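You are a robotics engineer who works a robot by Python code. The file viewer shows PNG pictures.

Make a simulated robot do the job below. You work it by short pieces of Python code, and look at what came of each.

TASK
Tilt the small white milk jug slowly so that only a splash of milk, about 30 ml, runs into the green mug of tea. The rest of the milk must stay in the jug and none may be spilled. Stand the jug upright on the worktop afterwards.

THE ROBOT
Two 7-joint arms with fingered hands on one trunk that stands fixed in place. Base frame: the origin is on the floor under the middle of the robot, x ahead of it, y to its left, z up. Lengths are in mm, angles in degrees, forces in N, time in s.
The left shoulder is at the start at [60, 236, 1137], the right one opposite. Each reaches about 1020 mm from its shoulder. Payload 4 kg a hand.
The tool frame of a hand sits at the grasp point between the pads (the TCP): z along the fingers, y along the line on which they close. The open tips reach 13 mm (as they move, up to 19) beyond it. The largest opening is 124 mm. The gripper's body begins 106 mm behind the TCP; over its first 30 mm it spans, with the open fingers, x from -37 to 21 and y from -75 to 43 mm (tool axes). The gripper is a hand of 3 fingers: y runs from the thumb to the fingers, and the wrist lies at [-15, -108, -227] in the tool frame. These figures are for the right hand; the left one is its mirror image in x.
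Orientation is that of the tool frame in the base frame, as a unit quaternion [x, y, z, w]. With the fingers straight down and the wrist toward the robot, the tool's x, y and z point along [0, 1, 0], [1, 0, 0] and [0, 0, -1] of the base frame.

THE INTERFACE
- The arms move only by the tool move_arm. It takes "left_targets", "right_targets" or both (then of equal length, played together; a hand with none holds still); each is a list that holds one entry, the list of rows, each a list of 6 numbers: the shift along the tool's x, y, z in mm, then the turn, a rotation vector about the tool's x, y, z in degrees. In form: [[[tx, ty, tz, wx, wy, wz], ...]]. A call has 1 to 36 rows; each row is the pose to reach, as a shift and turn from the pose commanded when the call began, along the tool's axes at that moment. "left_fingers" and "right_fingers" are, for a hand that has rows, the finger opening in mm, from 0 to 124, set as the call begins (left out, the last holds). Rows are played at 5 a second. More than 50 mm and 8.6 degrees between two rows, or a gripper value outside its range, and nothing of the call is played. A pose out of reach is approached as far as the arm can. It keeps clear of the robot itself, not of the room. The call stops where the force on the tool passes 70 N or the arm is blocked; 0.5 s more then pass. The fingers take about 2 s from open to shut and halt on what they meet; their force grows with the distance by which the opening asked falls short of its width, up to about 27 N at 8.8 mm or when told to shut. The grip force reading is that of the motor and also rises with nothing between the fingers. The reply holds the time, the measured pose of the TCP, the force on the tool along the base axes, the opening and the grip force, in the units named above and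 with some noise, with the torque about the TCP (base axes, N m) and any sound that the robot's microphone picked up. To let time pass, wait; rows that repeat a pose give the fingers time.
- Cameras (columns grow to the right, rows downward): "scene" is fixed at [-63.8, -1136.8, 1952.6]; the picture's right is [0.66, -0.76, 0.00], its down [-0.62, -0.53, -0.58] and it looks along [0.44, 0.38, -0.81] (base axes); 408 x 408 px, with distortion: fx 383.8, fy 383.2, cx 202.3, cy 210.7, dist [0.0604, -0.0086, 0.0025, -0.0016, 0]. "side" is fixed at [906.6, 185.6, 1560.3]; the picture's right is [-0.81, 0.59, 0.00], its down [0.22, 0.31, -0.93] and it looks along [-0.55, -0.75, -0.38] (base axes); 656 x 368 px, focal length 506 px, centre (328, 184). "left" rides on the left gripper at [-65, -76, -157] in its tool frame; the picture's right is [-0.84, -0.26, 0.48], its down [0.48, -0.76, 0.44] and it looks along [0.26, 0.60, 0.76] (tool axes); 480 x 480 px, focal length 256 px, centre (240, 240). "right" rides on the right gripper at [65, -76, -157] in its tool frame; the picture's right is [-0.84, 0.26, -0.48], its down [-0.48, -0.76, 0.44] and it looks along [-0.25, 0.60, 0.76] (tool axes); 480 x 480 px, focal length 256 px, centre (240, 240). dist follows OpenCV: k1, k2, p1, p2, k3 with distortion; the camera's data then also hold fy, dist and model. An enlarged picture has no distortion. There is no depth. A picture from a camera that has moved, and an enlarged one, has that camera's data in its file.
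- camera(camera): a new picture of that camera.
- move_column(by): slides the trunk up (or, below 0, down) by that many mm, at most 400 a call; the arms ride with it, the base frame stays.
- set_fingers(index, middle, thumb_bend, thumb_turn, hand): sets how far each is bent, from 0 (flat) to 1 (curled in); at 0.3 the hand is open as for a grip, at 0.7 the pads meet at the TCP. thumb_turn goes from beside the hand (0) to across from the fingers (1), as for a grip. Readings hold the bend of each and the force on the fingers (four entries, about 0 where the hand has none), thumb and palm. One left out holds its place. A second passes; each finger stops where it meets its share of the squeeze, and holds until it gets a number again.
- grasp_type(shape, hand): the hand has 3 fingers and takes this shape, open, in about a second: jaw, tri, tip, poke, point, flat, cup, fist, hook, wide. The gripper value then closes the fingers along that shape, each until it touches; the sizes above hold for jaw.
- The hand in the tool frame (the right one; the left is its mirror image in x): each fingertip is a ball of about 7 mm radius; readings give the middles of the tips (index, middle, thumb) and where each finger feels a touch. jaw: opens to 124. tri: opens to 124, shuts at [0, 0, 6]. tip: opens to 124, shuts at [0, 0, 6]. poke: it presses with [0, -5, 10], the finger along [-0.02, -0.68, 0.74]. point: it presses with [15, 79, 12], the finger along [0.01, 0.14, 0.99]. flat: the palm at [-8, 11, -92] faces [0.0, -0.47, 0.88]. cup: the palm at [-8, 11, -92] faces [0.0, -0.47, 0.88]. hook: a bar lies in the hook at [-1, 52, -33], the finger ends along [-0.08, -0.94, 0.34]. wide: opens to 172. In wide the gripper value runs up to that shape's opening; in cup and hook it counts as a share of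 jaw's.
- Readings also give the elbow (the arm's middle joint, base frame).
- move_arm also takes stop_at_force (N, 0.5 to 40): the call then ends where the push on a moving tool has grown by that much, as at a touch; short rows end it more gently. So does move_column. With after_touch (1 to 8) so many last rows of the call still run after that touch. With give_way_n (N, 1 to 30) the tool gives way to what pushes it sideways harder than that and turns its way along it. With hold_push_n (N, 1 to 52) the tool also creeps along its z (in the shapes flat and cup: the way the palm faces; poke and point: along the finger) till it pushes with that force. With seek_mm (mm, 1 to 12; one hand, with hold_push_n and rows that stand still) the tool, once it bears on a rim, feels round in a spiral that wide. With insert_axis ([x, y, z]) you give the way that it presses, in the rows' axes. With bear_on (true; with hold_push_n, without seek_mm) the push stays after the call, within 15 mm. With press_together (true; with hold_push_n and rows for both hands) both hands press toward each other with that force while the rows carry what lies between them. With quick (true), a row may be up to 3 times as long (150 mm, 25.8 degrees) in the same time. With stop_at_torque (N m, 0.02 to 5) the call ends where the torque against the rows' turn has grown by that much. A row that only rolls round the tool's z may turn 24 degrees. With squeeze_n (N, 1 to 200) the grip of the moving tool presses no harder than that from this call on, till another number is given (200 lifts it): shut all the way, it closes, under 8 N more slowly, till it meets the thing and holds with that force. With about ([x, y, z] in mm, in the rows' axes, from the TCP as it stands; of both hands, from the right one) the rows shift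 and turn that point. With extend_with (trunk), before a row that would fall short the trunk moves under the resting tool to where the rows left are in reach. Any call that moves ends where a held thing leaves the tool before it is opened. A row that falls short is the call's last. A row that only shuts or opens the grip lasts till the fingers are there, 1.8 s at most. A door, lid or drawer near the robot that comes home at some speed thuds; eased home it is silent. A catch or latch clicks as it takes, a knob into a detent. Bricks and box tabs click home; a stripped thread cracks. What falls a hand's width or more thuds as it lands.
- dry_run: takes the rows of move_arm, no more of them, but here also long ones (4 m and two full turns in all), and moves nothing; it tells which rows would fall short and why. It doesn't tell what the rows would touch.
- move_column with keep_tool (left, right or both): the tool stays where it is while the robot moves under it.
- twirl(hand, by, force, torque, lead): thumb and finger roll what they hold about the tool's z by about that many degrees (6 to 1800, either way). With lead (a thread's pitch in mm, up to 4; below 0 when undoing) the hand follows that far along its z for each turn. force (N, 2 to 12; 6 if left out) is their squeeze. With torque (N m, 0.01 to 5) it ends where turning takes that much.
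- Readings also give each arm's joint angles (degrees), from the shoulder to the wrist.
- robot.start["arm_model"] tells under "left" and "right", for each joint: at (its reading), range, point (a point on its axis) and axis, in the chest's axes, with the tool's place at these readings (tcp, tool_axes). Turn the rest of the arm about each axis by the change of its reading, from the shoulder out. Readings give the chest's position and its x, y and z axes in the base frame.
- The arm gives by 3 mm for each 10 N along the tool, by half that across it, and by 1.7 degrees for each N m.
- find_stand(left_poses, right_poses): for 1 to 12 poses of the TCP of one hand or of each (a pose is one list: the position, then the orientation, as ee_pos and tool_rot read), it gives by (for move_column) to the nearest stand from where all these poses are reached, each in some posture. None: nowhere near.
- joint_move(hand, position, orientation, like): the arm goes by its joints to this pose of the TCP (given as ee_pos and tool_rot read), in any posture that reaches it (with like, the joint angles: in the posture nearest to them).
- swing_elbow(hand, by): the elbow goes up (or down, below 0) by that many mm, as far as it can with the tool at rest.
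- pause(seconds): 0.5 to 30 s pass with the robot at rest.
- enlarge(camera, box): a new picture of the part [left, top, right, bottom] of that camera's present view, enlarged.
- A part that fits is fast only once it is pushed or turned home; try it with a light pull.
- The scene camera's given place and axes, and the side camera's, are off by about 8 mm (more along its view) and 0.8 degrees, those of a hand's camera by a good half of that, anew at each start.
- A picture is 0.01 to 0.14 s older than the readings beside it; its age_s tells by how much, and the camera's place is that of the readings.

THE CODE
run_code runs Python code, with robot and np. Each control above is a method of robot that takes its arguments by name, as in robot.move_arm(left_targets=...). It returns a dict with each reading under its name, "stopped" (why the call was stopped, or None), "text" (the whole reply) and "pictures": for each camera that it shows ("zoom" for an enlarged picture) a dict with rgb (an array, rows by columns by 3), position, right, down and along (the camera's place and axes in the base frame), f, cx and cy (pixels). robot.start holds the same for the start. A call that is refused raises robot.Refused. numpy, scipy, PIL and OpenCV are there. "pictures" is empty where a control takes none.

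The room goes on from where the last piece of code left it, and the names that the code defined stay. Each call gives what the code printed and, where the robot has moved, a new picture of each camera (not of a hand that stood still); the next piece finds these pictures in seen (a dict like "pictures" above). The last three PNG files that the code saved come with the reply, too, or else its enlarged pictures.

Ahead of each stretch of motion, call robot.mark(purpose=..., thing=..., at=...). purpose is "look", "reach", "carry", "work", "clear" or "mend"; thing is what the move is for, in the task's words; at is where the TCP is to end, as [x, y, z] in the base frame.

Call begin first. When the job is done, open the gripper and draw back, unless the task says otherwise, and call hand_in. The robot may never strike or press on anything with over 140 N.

Request:
begin()

```text
The code runs in /workdir/runs/start0.
time: 0.0
left_ee_pos: [518.2, -58.8, 1220.2]
left_tool_rot: [0.707, 0.707, -0.001, -0.001]
left_contact_force: [-0.2, -0.6, 0.1]
left_ft_torque: [-0.01, -0.04, 0.0]
left_finger_gap: 123.3
left_grip_force: 0.2
left_shape: jaw
left_bend: [0.3, 0.3, 0.3, 0.98]
left_finger forces: [0.0, 0.1, 0.0, 0.0, 0.1, 0.0]
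left_fingertips: [[-8.0, 68.6, 4.8], [8.6, 68.9, 5.4], [-0.2, -69.3, 1.9]]
left_joint angles: [-45.9, 20.0, 0.9, 102.2, -50.5, 54.7, 69.3]
left_elbow: [179.2, 244.5, 1521.5]
right_ee_pos: [430.5, -566.6, 1212.8]
right_tool_rot: [0.707, 0.707, -0.001, -0.001]
right_contact_force: [0.1, 0.4, 0.4]
right_ft_torque: [-0.01, -0.01, -0.03]
right_finger_gap: 123.5
right_grip_force: 0.0
right_shape: jaw
right_bend: [0.3, 0.3, 0.3, 0.98]
right_finger forces: [0.0, 0.1, 0.1, 0.1, 0.0, 0.1]
right_fingertips: [[7.9, 69.3, 4.2], [-9.2, 68.7, 5.1], [-0.5, -68.4, 1.5]]
right_joint angles: [22.5, -10.6, -14.6, 105.3, 8.8, 44.8, -48.6]
right_elbow: [24.1, -368.9, 1513.5]
trunk travel left (down, up): [-500.0, 90.0]
chest position: [0.2, 0.4, 1136.8]
chest axes: [[1.0, 0.0002, -0.001], [-0.0002, 1.0, 0.0011], [0.001, -0.0011, 1.0]]
at 0 s; pictures: scene, right, left, side
```

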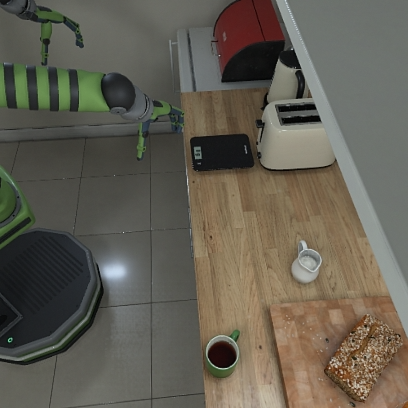

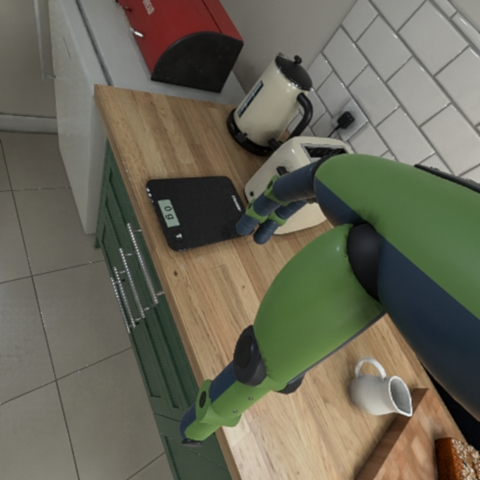

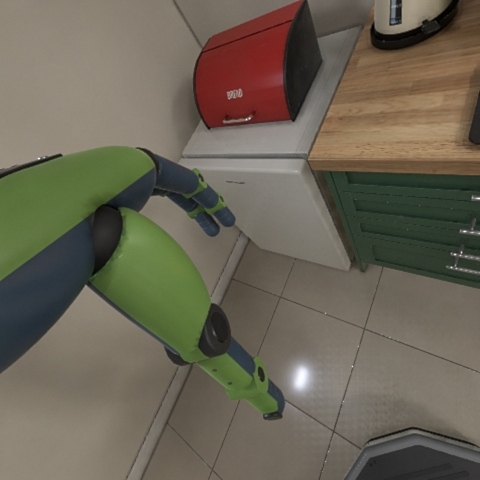

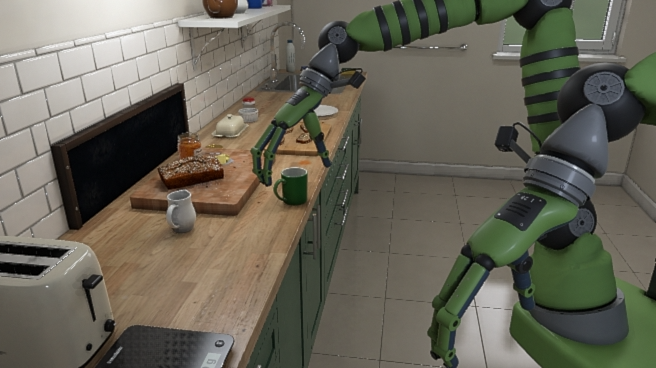

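```python
import numpy as np, cv2
from PIL import Image
print(robot.start.keys())
for k,v in robot.start['pictures'].items():
    print(k,{a:b for a,b in v.items() if a!='rgb'})
print(robot.start['arm_model'])
Z={}
Z['sj']=robot.enlarge(camera='scene',box=[273,228,341,296])['pictures']['zoom']
Z['sm']=robot.enlarge(camera='scene',box=[189,320,257,388])['pictures']['zoom']
Z['dj']=robot.enlarge(camera='side',box=[148,180,212,244])['pictures']['zoom']
Z['dm']=robot.enlarge(camera='side',box=[260,154,324,218])['pictures']['zoom']
Z['rj']=robot.enlarge(camera='right',box=[340,345,420,425])['pictures']['zoom']
for k,v in Z.items():
    print(k,v['rgb'].shape,{a:b for a,b in v.items() if a!='rgb'})
```

```text
dict_keys(['stopped', 'text', 'time', 'left_ee_pos', 'left_tool_rot', 'left_contact_force', 'left_ft_torque', 'left_finger_gap', 'left_grip_force', 'left_shape', 'left_bend', 'left_finger forces', 'left_fingertips', 'left_joint angles', 'left_elbow', 'right_ee_pos', 'right_tool_rot', 'right_contact_force', 'right_ft_torque', 'right_finger_gap', 'right_grip_force', 'right_shape', 'right_bend', 'right_finger forces', 'right_fingertips', 'right_joint angles', 'right_elbow', 'trunk travel left (down, up)', 'chest position', 'chest axes', 'pictures', 'arm_model'])
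scene {'position': array([  -63.8, -1136.8,  1952.6]), 'right': array([ 0.655 , -0.7556,  0.    ]), 'down': array([-0.6157, -0.5338, -0.5796]), 'along': array([ 0.438 ,  0.3797, -0.8149]), 'f': 383.8, 'cx': 202.3, 'cy': 210.7, 'fy': 383.2, 'dist': array([ 0.0604, -0.0086,  0.0025, -0.0016,  0.    ]), 'model': 'radial', 'age_s': 0.063}
right {'position': array([ 356.6, -503. , 1371.3]), 'right': array([ 0.2583, -0.8377,  0.481 ]), 'down': array([-0.7603, -0.4835, -0.4339]), 'along': array([ 0.596 , -0.2537, -0.7618]), 'f': 255.6, 'cx': 240.0, 'cy': 240.0, 'age_s': 0.041}
left {'position': array([ 442. , -125.8, 1376.2]), 'right': array([-0.2553, -0.8376, -0.4829]), 'down': array([-0.7621,  0.4817, -0.4327]), 'along': array([ 0.595 ,  0.2576, -0.7614]), 'f': 255.6, 'cx': 240.0, 'cy': 240.0, 'age_s': 0.036}
side {'position': array([ 906.6,  185.6, 1560.3]), 'right': array([-0.8069,  0.5908,  0.    ]), 'down': array([ 0.2238,  0.3057, -0.9254]), 'along': array([-0.5467, -0.7467, -0.3789]), 'f': 505.5, 'cx': 328.0, 'cy': 184.0, 'age_s': 0.058}
{'left': {'at': [-45.94, 19.99, 0.85, 102.18, -50.51, 54.7, 69.32], 'range': [[-129.0, 129.0], [-84.0, 118.0], [-147.0, 147.0], [2.0, 147.0], [-164.0, 164.0], [-115.0, 115.0], [-172.0, 172.0]], 'point': [[59.0, 177.7, -161.5], [58.8, 236.8, 0.1], [87.1, 247.9, 115.4], [178.2, 243.7, 381.3], [261.4, 150.2, 383.6], [407.5, -42.7, 311.3], [449.7, -42.7, 255.4]], 'axis': [[-0.001, 0.3439, 0.939], [0.7188, 0.653, -0.2385], [-0.2368, -0.0925, -0.9672], [0.7285, 0.6417, -0.2397], [-0.5784, 0.7637, 0.2866], [0.7465, 0.354, 0.5634], [-0.6026, 0.0006, 0.7981]], 'slides': [False, False, False, False, False, False, False], 'tcp': [515.3, -58.0, 84.7], 'tool_axes': [[-0.0003, 1.0, -0.001], [1.0, 0.0003, 0.001], [0.001, -0.001, -1.0]]}, 'right': {'at':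 [22.54, -10.57, -14.62, 105.26, 8.75, 44.8, -48.61], 'range': [[-129.0, 129.0], [-84.0, 118.0], [-147.0, 147.0], [2.0, 147.0], [-164.0, 164.0], [-115.0, 115.0], [-172.0, 172.0]], 'point': [[59.0, -175.5, -161.1], [58.8, -234.3, 0.6], [38.5, -266.5, 113.6], [21.8, -366.1, 375.9], [118.4, -445.7, 377.6], [320.3, -579.4, 305.6], [362.4, -579.5, 249.7]], 'axis': [[0.001, 0.3419, -0.9398], [0.3831, 0.8679, 0.3161], [-0.1703, -0.27, 0.9477], [0.5998, 0.7346, 0.3171], [0.7991, -0.5294, -0.285], [0.5991, 0.6615, 0.4511], [0.6024, -0.0013, -0.7982]], 'slides': [False, False, False, False, False, False, False], 'tcp': [428.0, -564.7, 78.9], 'tool_axes': [[0.0004, 1.0, -0.0013], [1.0, -0.0004, 0.0007], [0.0007, -0.0013, -1.0]]}}
sj (408, 408, 3) {'position': array([  -63.8, -1136.8,  1952.6]), 'right': array([ 0.655 , -0.7556,  0.    ]), 'down': array([-0.6157, -0.5338, -0.5796]), 'along': array([ 0.438 ,  0.3797, -0.8149]), 'f': 2308.7, 'cx': -422.3, 'cy': -103.0, 'age_s': 0.063}
sm (408, 408, 3) {'position': array([  -63.8, -1136.8,  1952.6]), 'right': array([ 0.655 , -0.7556,  0.    ]), 'down': array([-0.6157, -0.5338, -0.5796]), 'along': array([ 0.438 ,  0.3797, -0.8149]), 'f': 2317.1, 'cx': 79.5, 'cy': -651.9, 'age_s': 0.063}
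dj (368, 656, 3) {'position': array([ 906.6,  185.6, 1560.3]), 'right': array([-0.8069,  0.5908,  0.    ]), 'down': array([ 0.2238,  0.3057, -0.9254]), 'along': array([-0.5467, -0.7467, -0.3789]), 'f': 2906.8, 'cx': 1179.0, 'cy': 23.0, 'age_s': 0.058}
dm (368, 656, 3) {'position': array([ 906.6,  185.6, 1560.3]), 'right': array([-0.8069,  0.5908,  0.    ]), 'down': array([ 0.2238,  0.3057, -0.9254]), 'along': array([-0.5467, -0.7467, -0.3789]), 'f': 2906.8, 'cx': 535.0, 'cy': 172.5, 'age_s': 0.058}
rj (480, 480, 3) {'position': array([ 356.6, -503. , 1371.3]), 'right': array([ 0.2583, -0.8377,  0.481 ]), 'down': array([-0.7603, -0.4835, -0.4339]), 'along': array([ 0.596 , -0.2537, -0.7618]), 'f': 1533.6, 'cx': -600.0, 'cy': -630.0, 'age_s': 0.041}
at 0 s; pictures: 004_zoom.png, 005_zoom.png, 006_zoom.png
```

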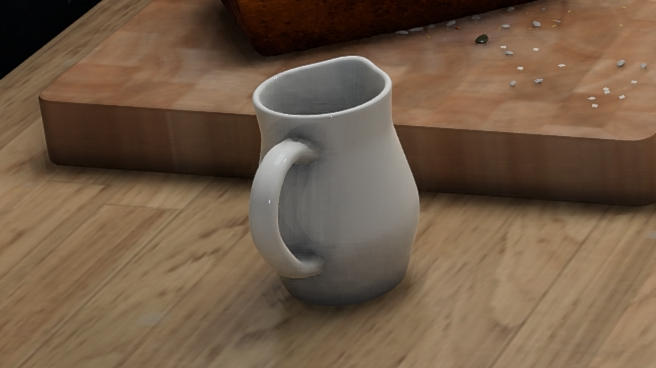

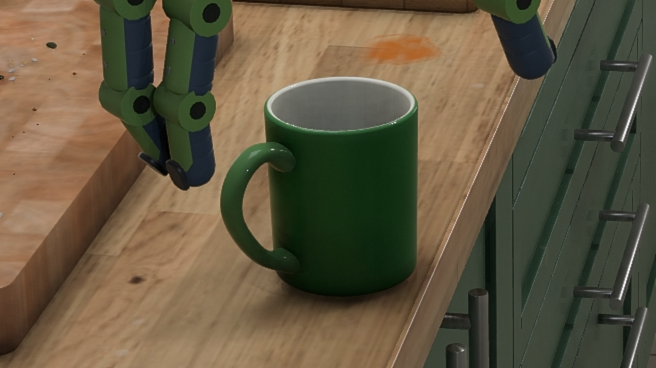

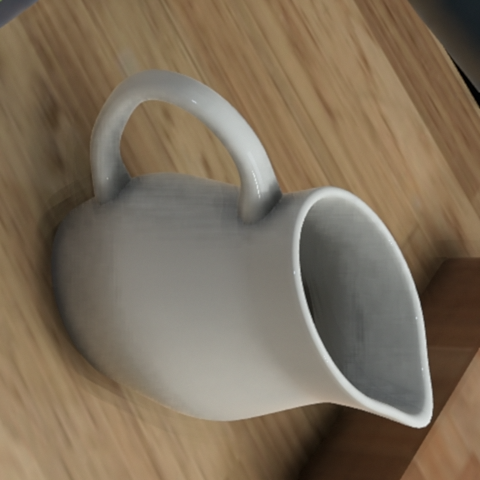

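```python
def save(p,name,s=2):
    im=Image.fromarray(p['rgb'] if isinstance(p,dict) else p)
    im=im.resize((int(im.width*s),int(im.height*s)),Image.BICUBIC); im.save(name)
save(Z['sj'],'sj.png');save(Z['sm'],'sm.png'); save(robot.start['pictures']['scene'],'sc.png',2.5)
```

```text
at 0 s; pictures: sj.png, sm.png, sc.png
```

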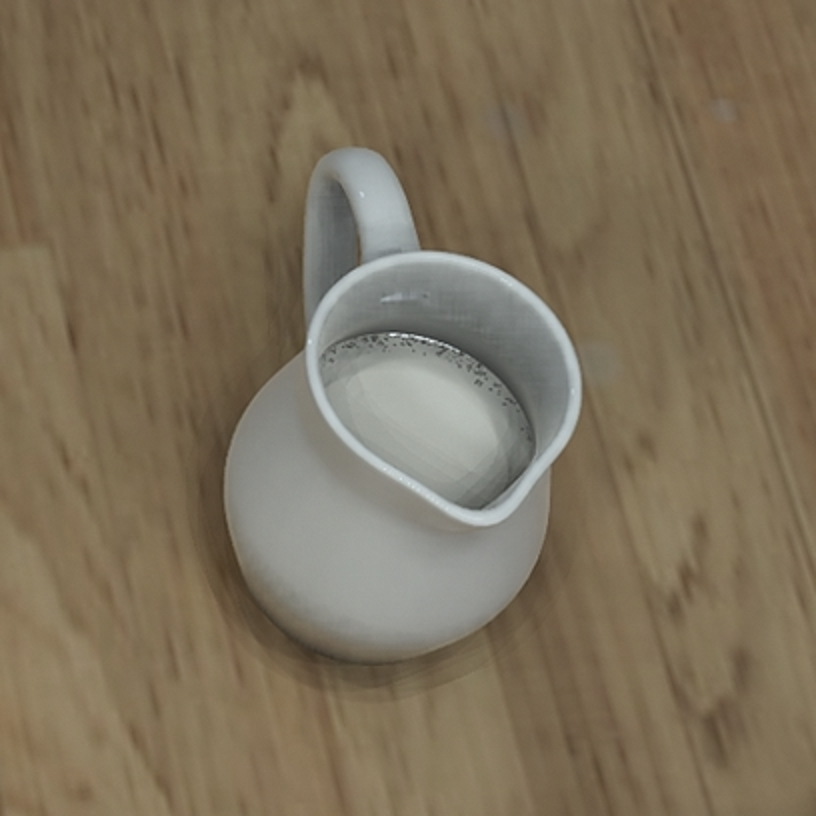

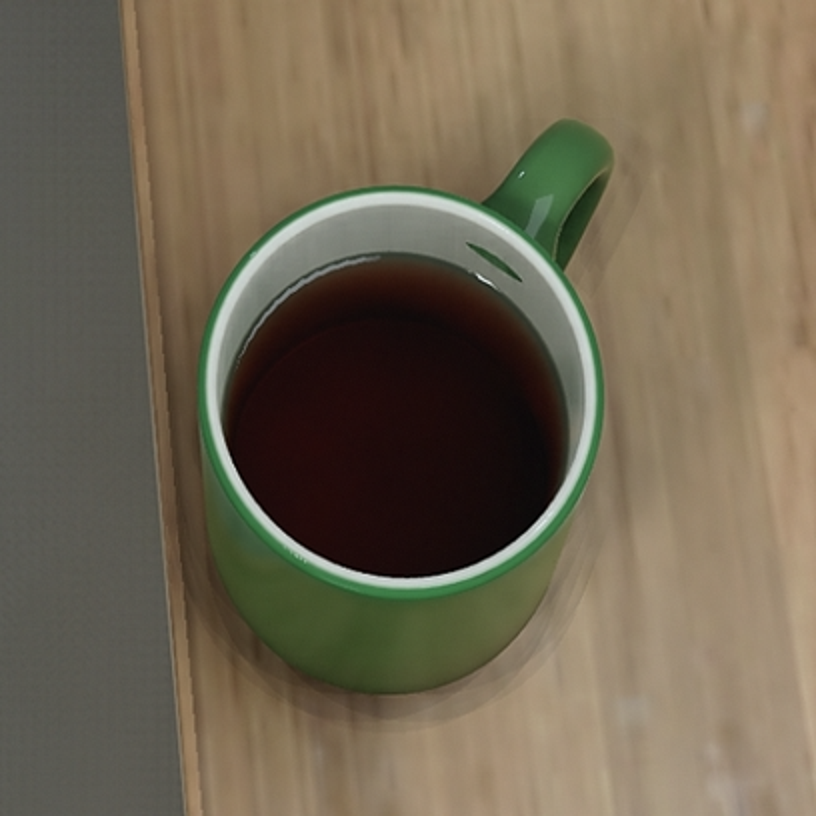

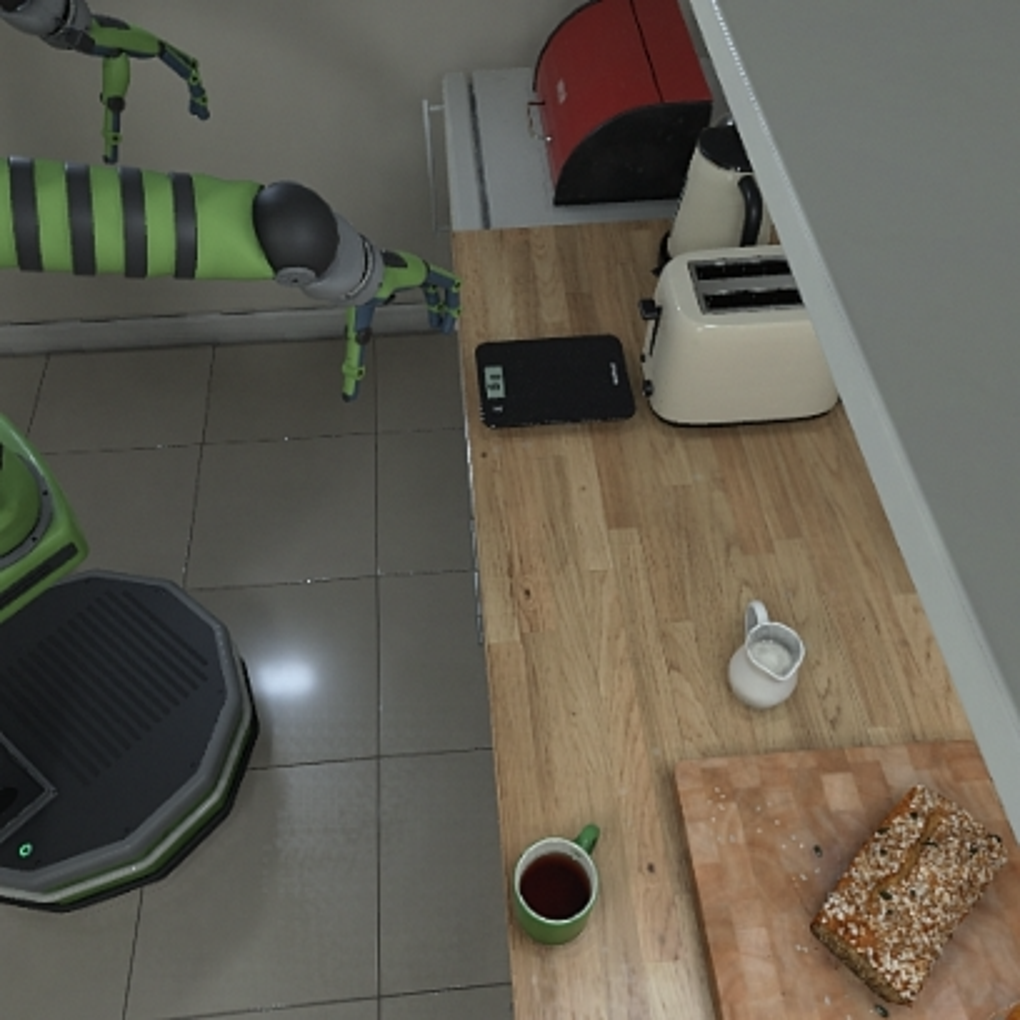

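```python
from scipy.spatial.transform import Rotation as R
from scipy.optimize import least_squares
S=robot.start['pictures']
def ray(c,u,v):
    fy=c.get('fy',c['f'])
    if 'dist' in c:
        K=np.array([[c['f'],0,c['cx']],[0,fy,c['cy']],[0,0,1]])
        x,y=cv2.undistortPoints(np.array([[[u,v]]],float),K,np.array(c['dist'],float))[0,0]
    else: x,y=(u-c['cx'])/c['f'],(v-c['cy'])/fy
    d=c['along']+x*c['right']+y*c['down']; return np.array(c['position'],float),d/np.linalg.norm(d)
def proj(c,P):
    P=np.atleast_2d(P)-c['position']
    z=P@c['along']; x=P@c['right']/z; y=P@c['down']/z
    if 'dist' in c:
        k1,k2,p1,p2,k3=c['dist']; r2=x*x+y*y; q=1+k1*r2+k2*r2**2+k3*r2**3
        x,y=x*q+2*p1*x*y+p2*(r2+2*x*x), y*q+p1*(r2+2*y*y)+2*p2*x*y
    return np.stack([c['cx']+c['f']*x,c['cy']+c.get('fy',c['f'])*y],1)
def tri(*obs):
    A=np.zeros((3,3));b=np.zeros(3);rs=[ray(*o) for o in obs]
    for o,d in rs:
        M=np.eye(3)-np.outer(d,d);A+=M;b+=M@o
    P=np.linalg.solve(A,b)
    return P.round(1),[round(float(np.linalg.norm(np.cross(P-o,d))),1) for o,d in rs]
def onz(c,u,v,z):
    o,d=ray(c,u,v); return o+d*(z-o[2])/d[2]
print('spout',tri((Z['sj'],241,260),(Z['dj'],360,58),(Z['rj'],425,421)))
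print('spout s,d',tri((Z['sj'],241,260),(Z['dj'],360,58)))
print('spout s,r',tri((Z['sj'],241,260),(Z['rj'],425,421)))
print('spout d,r',tri((Z['dj'],360,58),(Z['rj'],425,421)))
print('mug',tri((Z['sm'],201,196),(Z['dm'],341.5,104)))
print('corner',tri((S['scene'],181.5,92.5),(S['right'],95,85),(S['left'],308,160)))
# fingertips
for h in ['left','right']:
    Rm=R.from_quat(robot.start[h+'_tool_rot']).as_matrix(); p=np.array(robot.start[h+'_ee_pos'])
    T=p+np.array(robot.start[h+'_fingertips'])@Rm.T
    print(h,T.round(1),proj(S['scene'],T).round(1),proj(S['side'],T).round(1),proj(S[h],T).round(1))
Z['sh']=robot.enlarge(camera='scene',box=[124,96,192,164])['pictures']['zoom']
Z['sl']=robot.enlarge(camera='scene',box=[25,5,93,73])['pictures']['zoom']
Z['dh']=robot.enlarge(camera='side',box=[240,130,350,192])['pictures']['zoom']
def ov(c,pts,name,s=2,col=(255,0,0)):
    im=cv2.resize(c['rgb'],None,fx=s,fy=s,interpolation=cv2.INTER_CUBIC).copy()
    for u,v in proj(c,pts)*s:
        if abs(u)<1e4 and abs(v)<1e4: cv2.circle(im,(int(round(u)),int(round(v))),2,col,-1)
    Image.fromarray(im).save(name)
TT={}
for h in ['left','right']:
    Rm=R.from_quat(robot.start[h+'_tool_rot']).as_matrix(); p=np.array(robot.start[h+'_ee_pos'])
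    TT[h]=p+np.array(robot.start[h+'_fingertips'])@Rm.T
ov(Z['sh'],TT['right'],'a.png');ov(Z['sl'],TT['left'],'b.png');ov(Z['dh'],TT['right'],'c.png')
```

```text
spout (array([  475.9, -1054.2,  1023.7]), [3.3, 4.7, 6.4])
spout s,d (array([  475.2, -1056.1,  1028.4]), [1.0, 1.0])
spout s,r (array([  478.8, -1055.3,  1017.4]), [3.3, 3.3])
spout d,r (array([  475.2, -1046.5,  1026.7]), [5.0, 5.0])
mug (array([  159. , -1005.6,  1024.3]), [0.6, 0.6])
corner (array([ 894.7, -195.8,  922.3]), [4.1, 7.0, 5.6])
left [[ 586.8  -66.8 1215.2]
 [ 587.1  -50.2 1214.6]
 [ 448.9  -59.  1218.5]] [[86.9 47.2]
 [83.8 45.4]
 [50.6 63.8]] [[439.5 358.6]
 [452.4 369. ]
 [530.1 309. ]] [[230.1 226. ]
 [215.1 235.3]
 [273.3 412. ]]
right [[ 499.8 -558.7 1208.4]
 [ 499.2 -575.8 1207.5]
 [ 362.1 -567.1 1211.5]] [[178.  130.5]
 [182.4 133.7]
 [144.4 158.6]] [[266.2 187.9]
 [261.8 185.4]
 [325.3 169.1]] [[246.1 227.1]
 [261.3 237.6]
 [200.6 414. ]]
at 0 s; pictures: a.png, b.png, c.png
```

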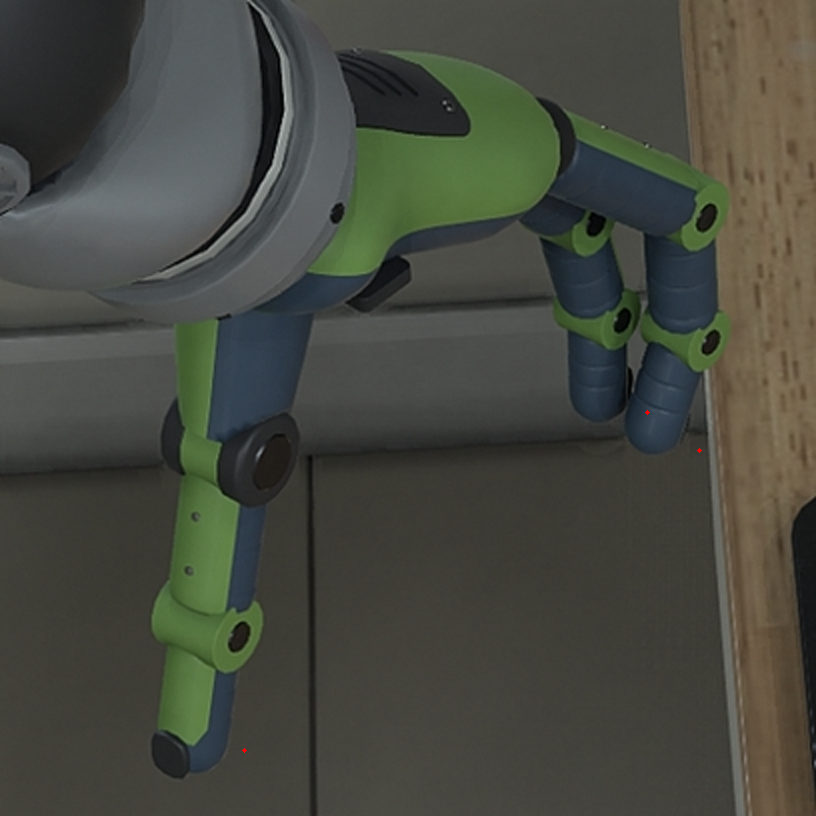

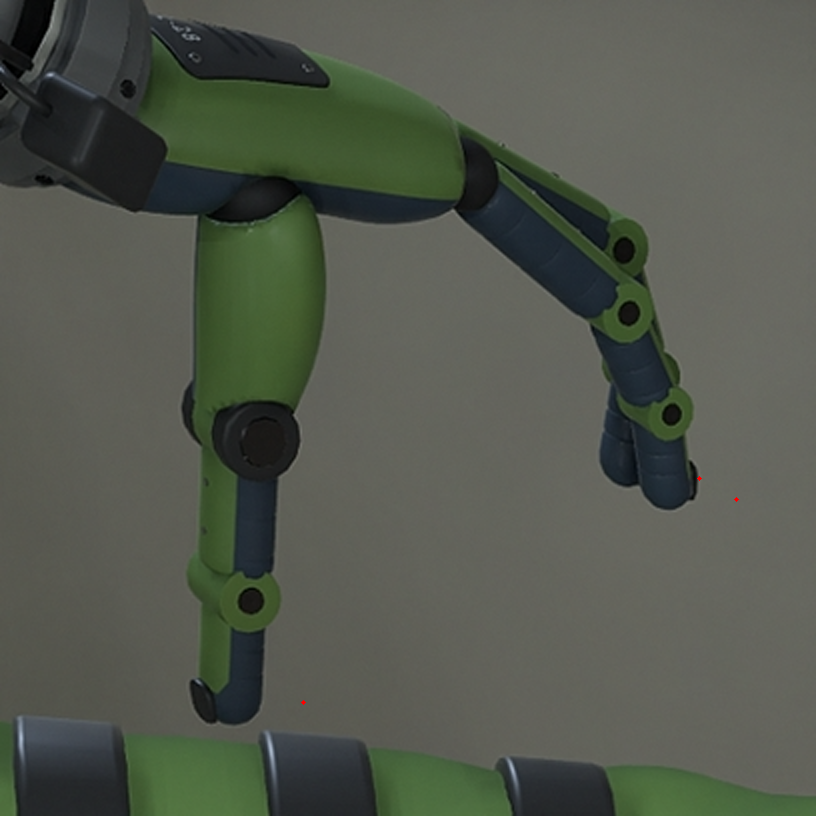

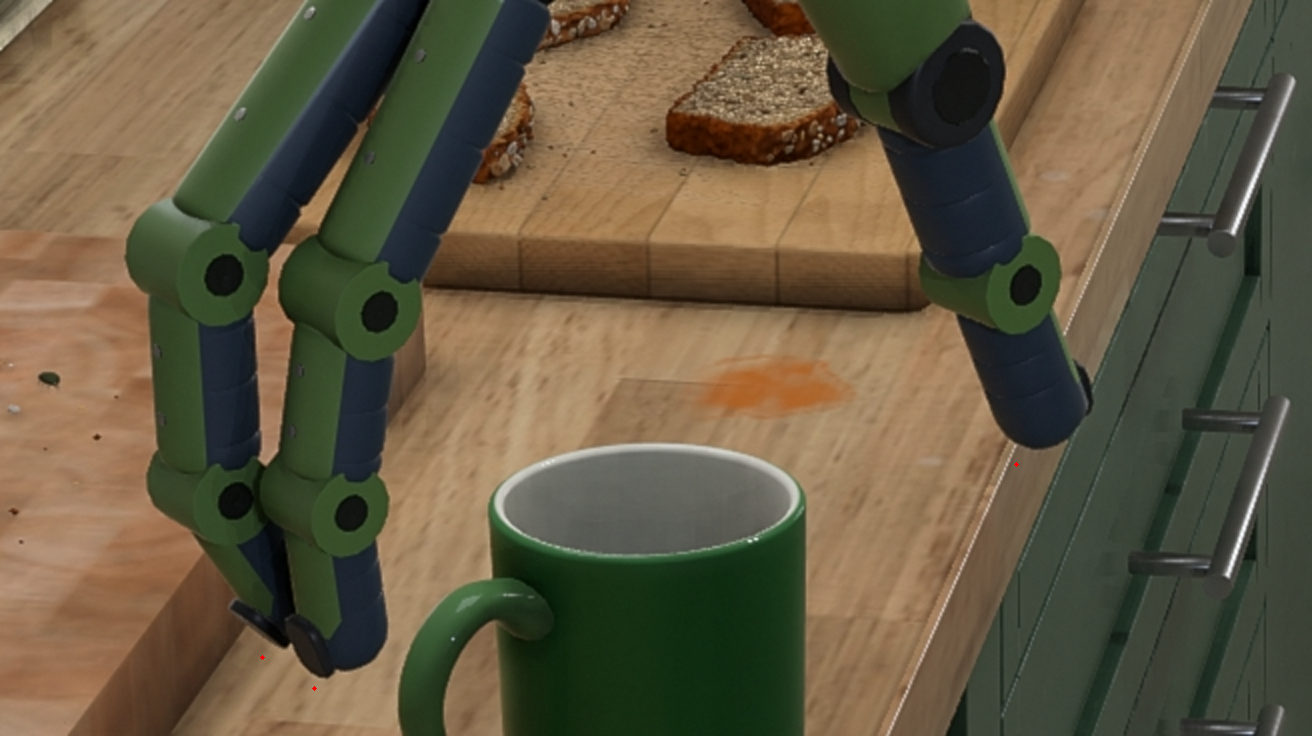

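```python
def tiles(cam,boxes): return [robot.enlarge(camera=cam,box=[int(x) for x in b])['pictures']['zoom'] for b in boxes]
Ts={}
Ts['scene']=tiles('scene',[[x,y,x+102,y+102] for x in (170,238,306) for y in (80,156,231,306)])
Ts['side']=tiles('side',[[x,y,x+164,y+92] for x in (30,180) for y in (120,198,276)])
Ts['right']=tiles('right',[[x,y,x+160,y+160] for x in (80,200,320) for y in (60,190,320)])
Ts['left']=tiles('left',[[x,y,x+180,y+180] for x in (300,) for y in (0,)])
def ortho(ts,z,x0,x1,y0,y1,res=1.0,fix=lambda c:c):
    xs=np.arange(x0,x1,res);ys=np.arange(y1,y0,-res)
    X,Y=np.meshgrid(xs,ys);P=np.stack([X.ravel(),Y.ravel(),np.full(X.size,z)],1)
    out=np.zeros(X.shape+(3,),np.uint8)
    for t in ts:
        uv=proj(fix(t),P).astype(np.float32)-0.5
        u=uv[:,0].reshape(X.shape);v=uv[:,1].reshape(X.shape)
        h,w=t['rgb'].shape[:2]
        m=(u>=1)&(u<w-2)&(v>=1)&(v<h-2)
        out[m]=cv2.remap(t['rgb'],u,v,cv2.INTER_LINEAR)[m]
    return out
EXT=(50,1150,-1350,-150)
O={k:ortho(Ts[k],922,*EXT) for k in Ts}
for k in ['scene','side','right']: Image.fromarray(O[k]).save('o_'+k+'.png')
```

```text
at 0 s; pictures: o_scene.png, o_side.png, o_right.png
```

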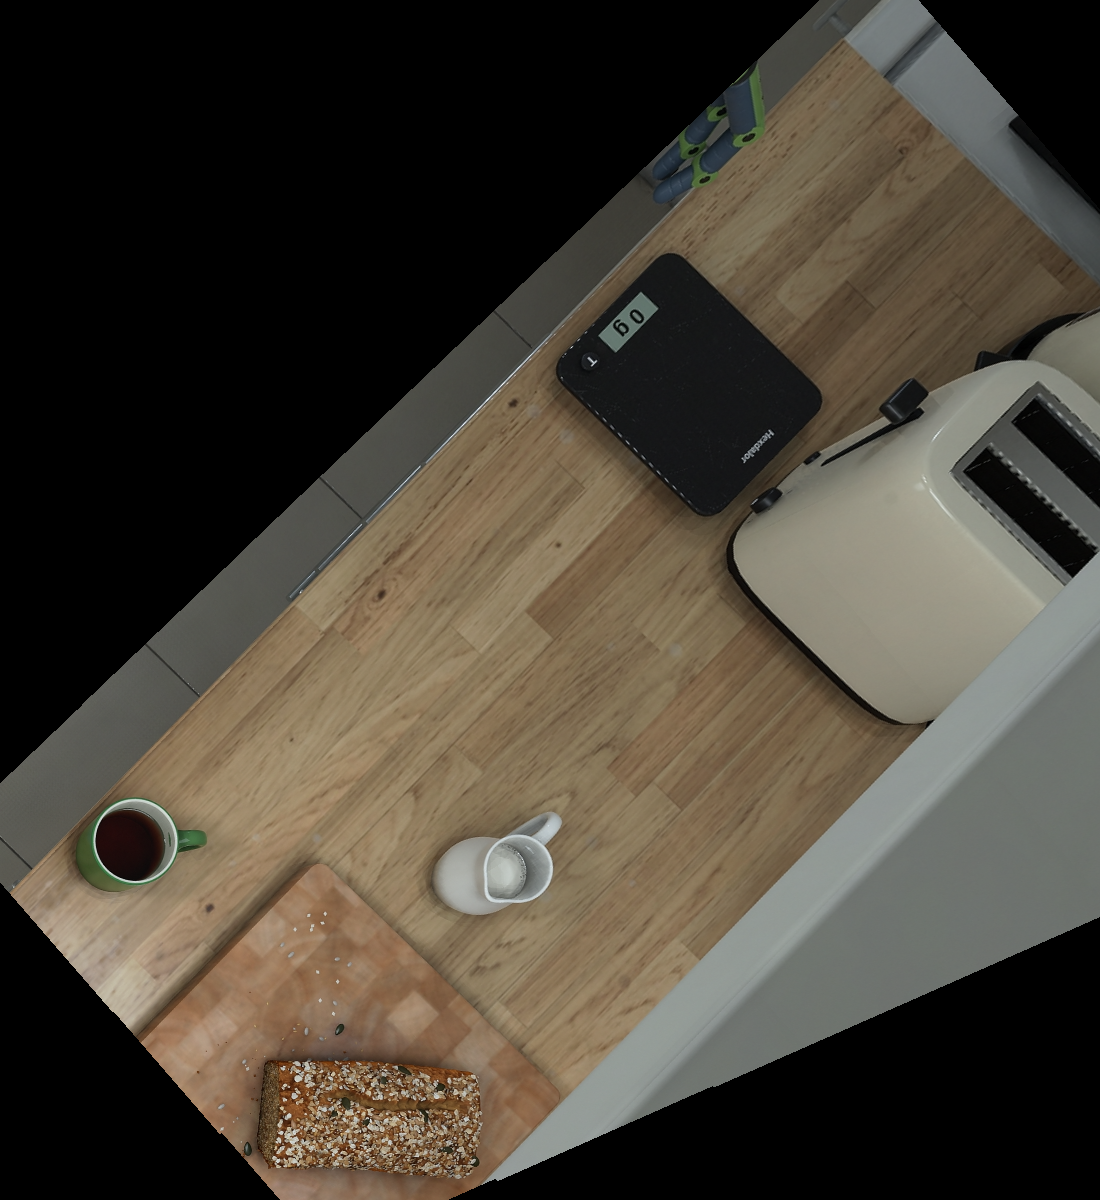

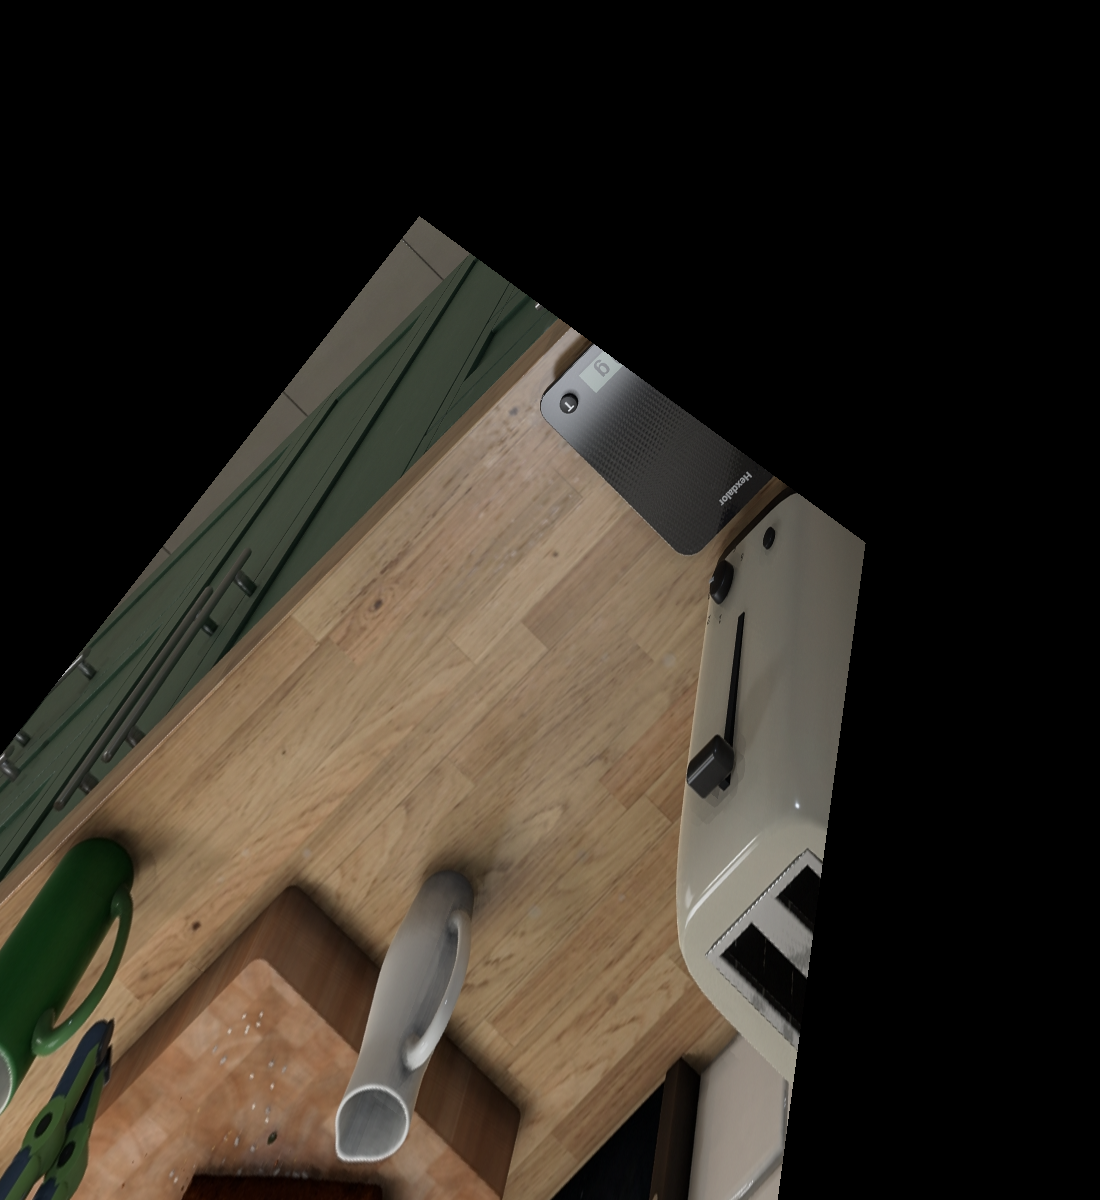

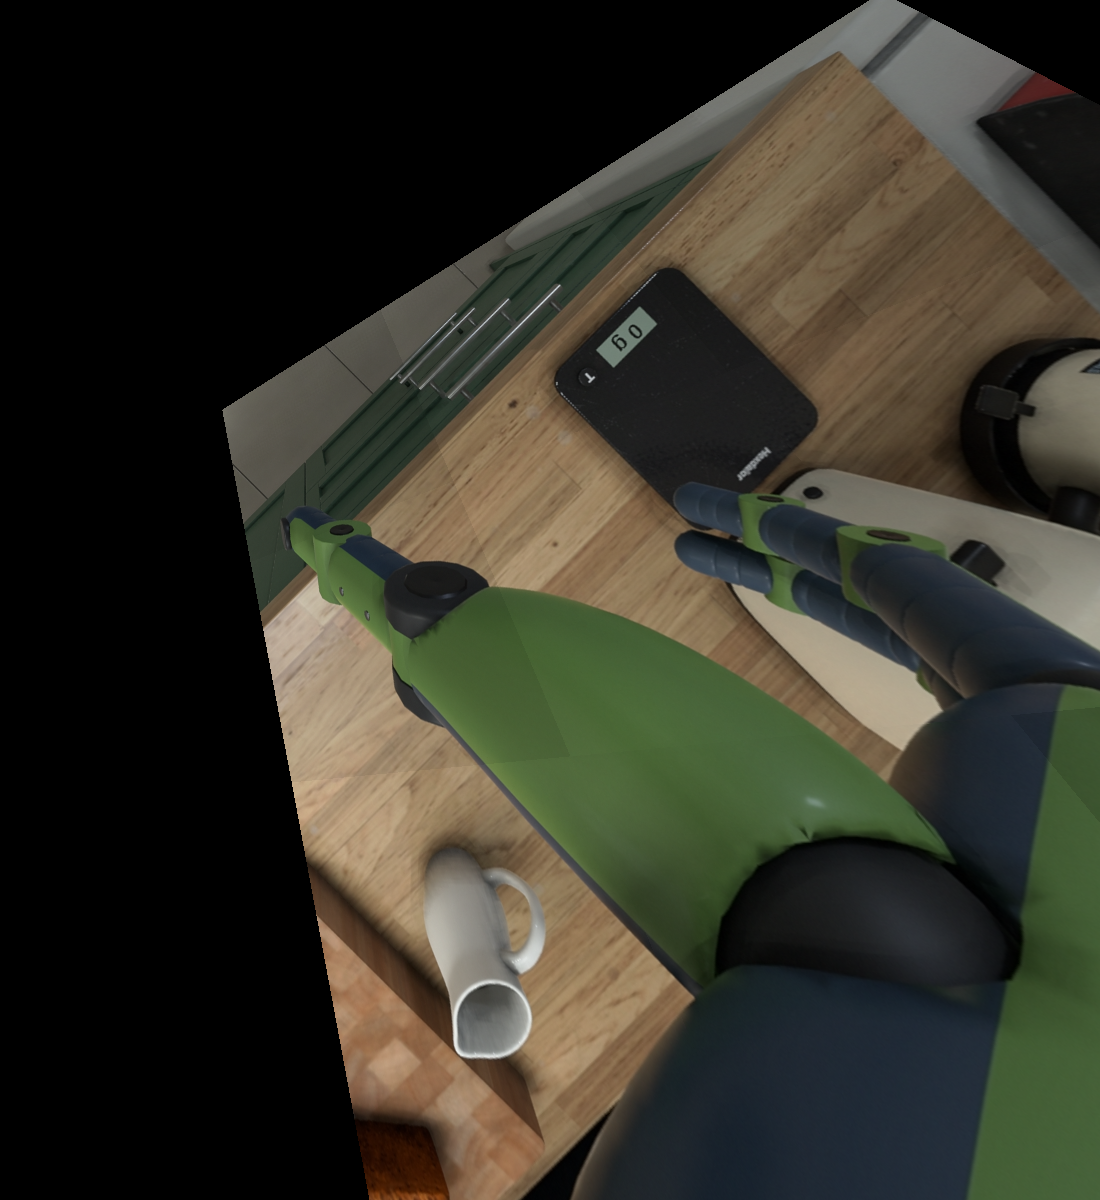

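```python
def hp(im):
    g=cv2.cvtColor(im,cv2.COLOR_RGB2GRAY).astype(np.float32)
    return cv2.GaussianBlur(g,(0,0),1.2)-cv2.GaussianBlur(g,(0,0),7)
def woodmask(im):
    hsv=cv2.cvtColor(im,cv2.COLOR_RGB2HSV)
    m=((hsv[...,0]>7)&(hsv[...,0]<26)&(hsv[...,1]>55)&(hsv[...,2]>50)).astype(np.uint8)
    return cv2.morphologyEx(m,cv2.MORPH_CLOSE,np.ones((9,9),np.uint8))
poly=np.array([[30,905],[845,60],[1090,290],[940,720],[565,1080],[325,845],[130,1025]],np.int32)
PM=np.zeros(O['scene'].shape[:2],np.uint8);cv2.fillPoly(PM,[poly],1)
def match(A,B,step=30,hw=26,sr=28,mask=None,th=0.6):
    a,b=hp(A),hp(B);ma,mb=woodmask(A),woodmask(B)
    if mask is not None: ma=ma*mask
    out=[]
    for v in range(hw+sr,a.shape[0]-hw-sr,step):
        for u in range(hw+sr,a.shape[1]-hw-sr,step):
            if ma[v-hw:v+hw+1,u-hw:u+hw+1].min()==0: continue
            r=cv2.matchTemplate(b[v-hw-sr:v+hw+sr+1,u-hw-sr:u+hw+sr+1],a[v-hw:v+hw+1,u-hw:u+hw+1],cv2.TM_CCOEFF_NORMED)
            j,i=np.unravel_index(r.argmax(),r.shape)
            if r.max()<th or min(i,j)==0 or max(i,j)==2*sr: continue
            if mb[v+j-sr-hw:v+j-sr+hw+1,u+i-sr-hw:u+i-sr+hw+1].min()==0: continue
            di=0.5*(r[j,i-1]-r[j,i+1])/(r[j,i-1]-2*r[j,i]+r[j,i+1]);dj=0.5*(r[j-1,i]-r[j+1,i])/(r[j-1,i]-2*r[j,i]+r[j+1,i])
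            out.append((u,v,u+i-sr+di,v+j-sr+dj,r.max()))
    return np.array(out)
M={k:match(O['scene'],O[k],mask=PM) for k in ['side','right','left']}
for k in M: print(k,len(M[k]))
def o2w(u,v,ext=EXT,z=922): return np.stack([ext[0]+u,ext[3]-v,np.full(len(u),z)],1)
# fingertip pictures for hand cams
Z['rf']=robot.enlarge(camera='right',box=[215,190,295,270])['pictures']['zoom']
Z['rt']=robot.enlarge(camera='right',box=[160,380,240,460])['pictures']['zoom']
ov(Z['rf'],TT['right'],'a.png');ov(Z['rt'],TT['right'],'b.png')
Z['dl']=robot.enlarge(camera='side',box=[410,276,574,368])['pictures']['zoom']
ov(Z['dl'],TT['left'],'c.png')
```

```text
side 149
right 85
left 43
at 0 s; pictures: a.png, b.png, c.png
```

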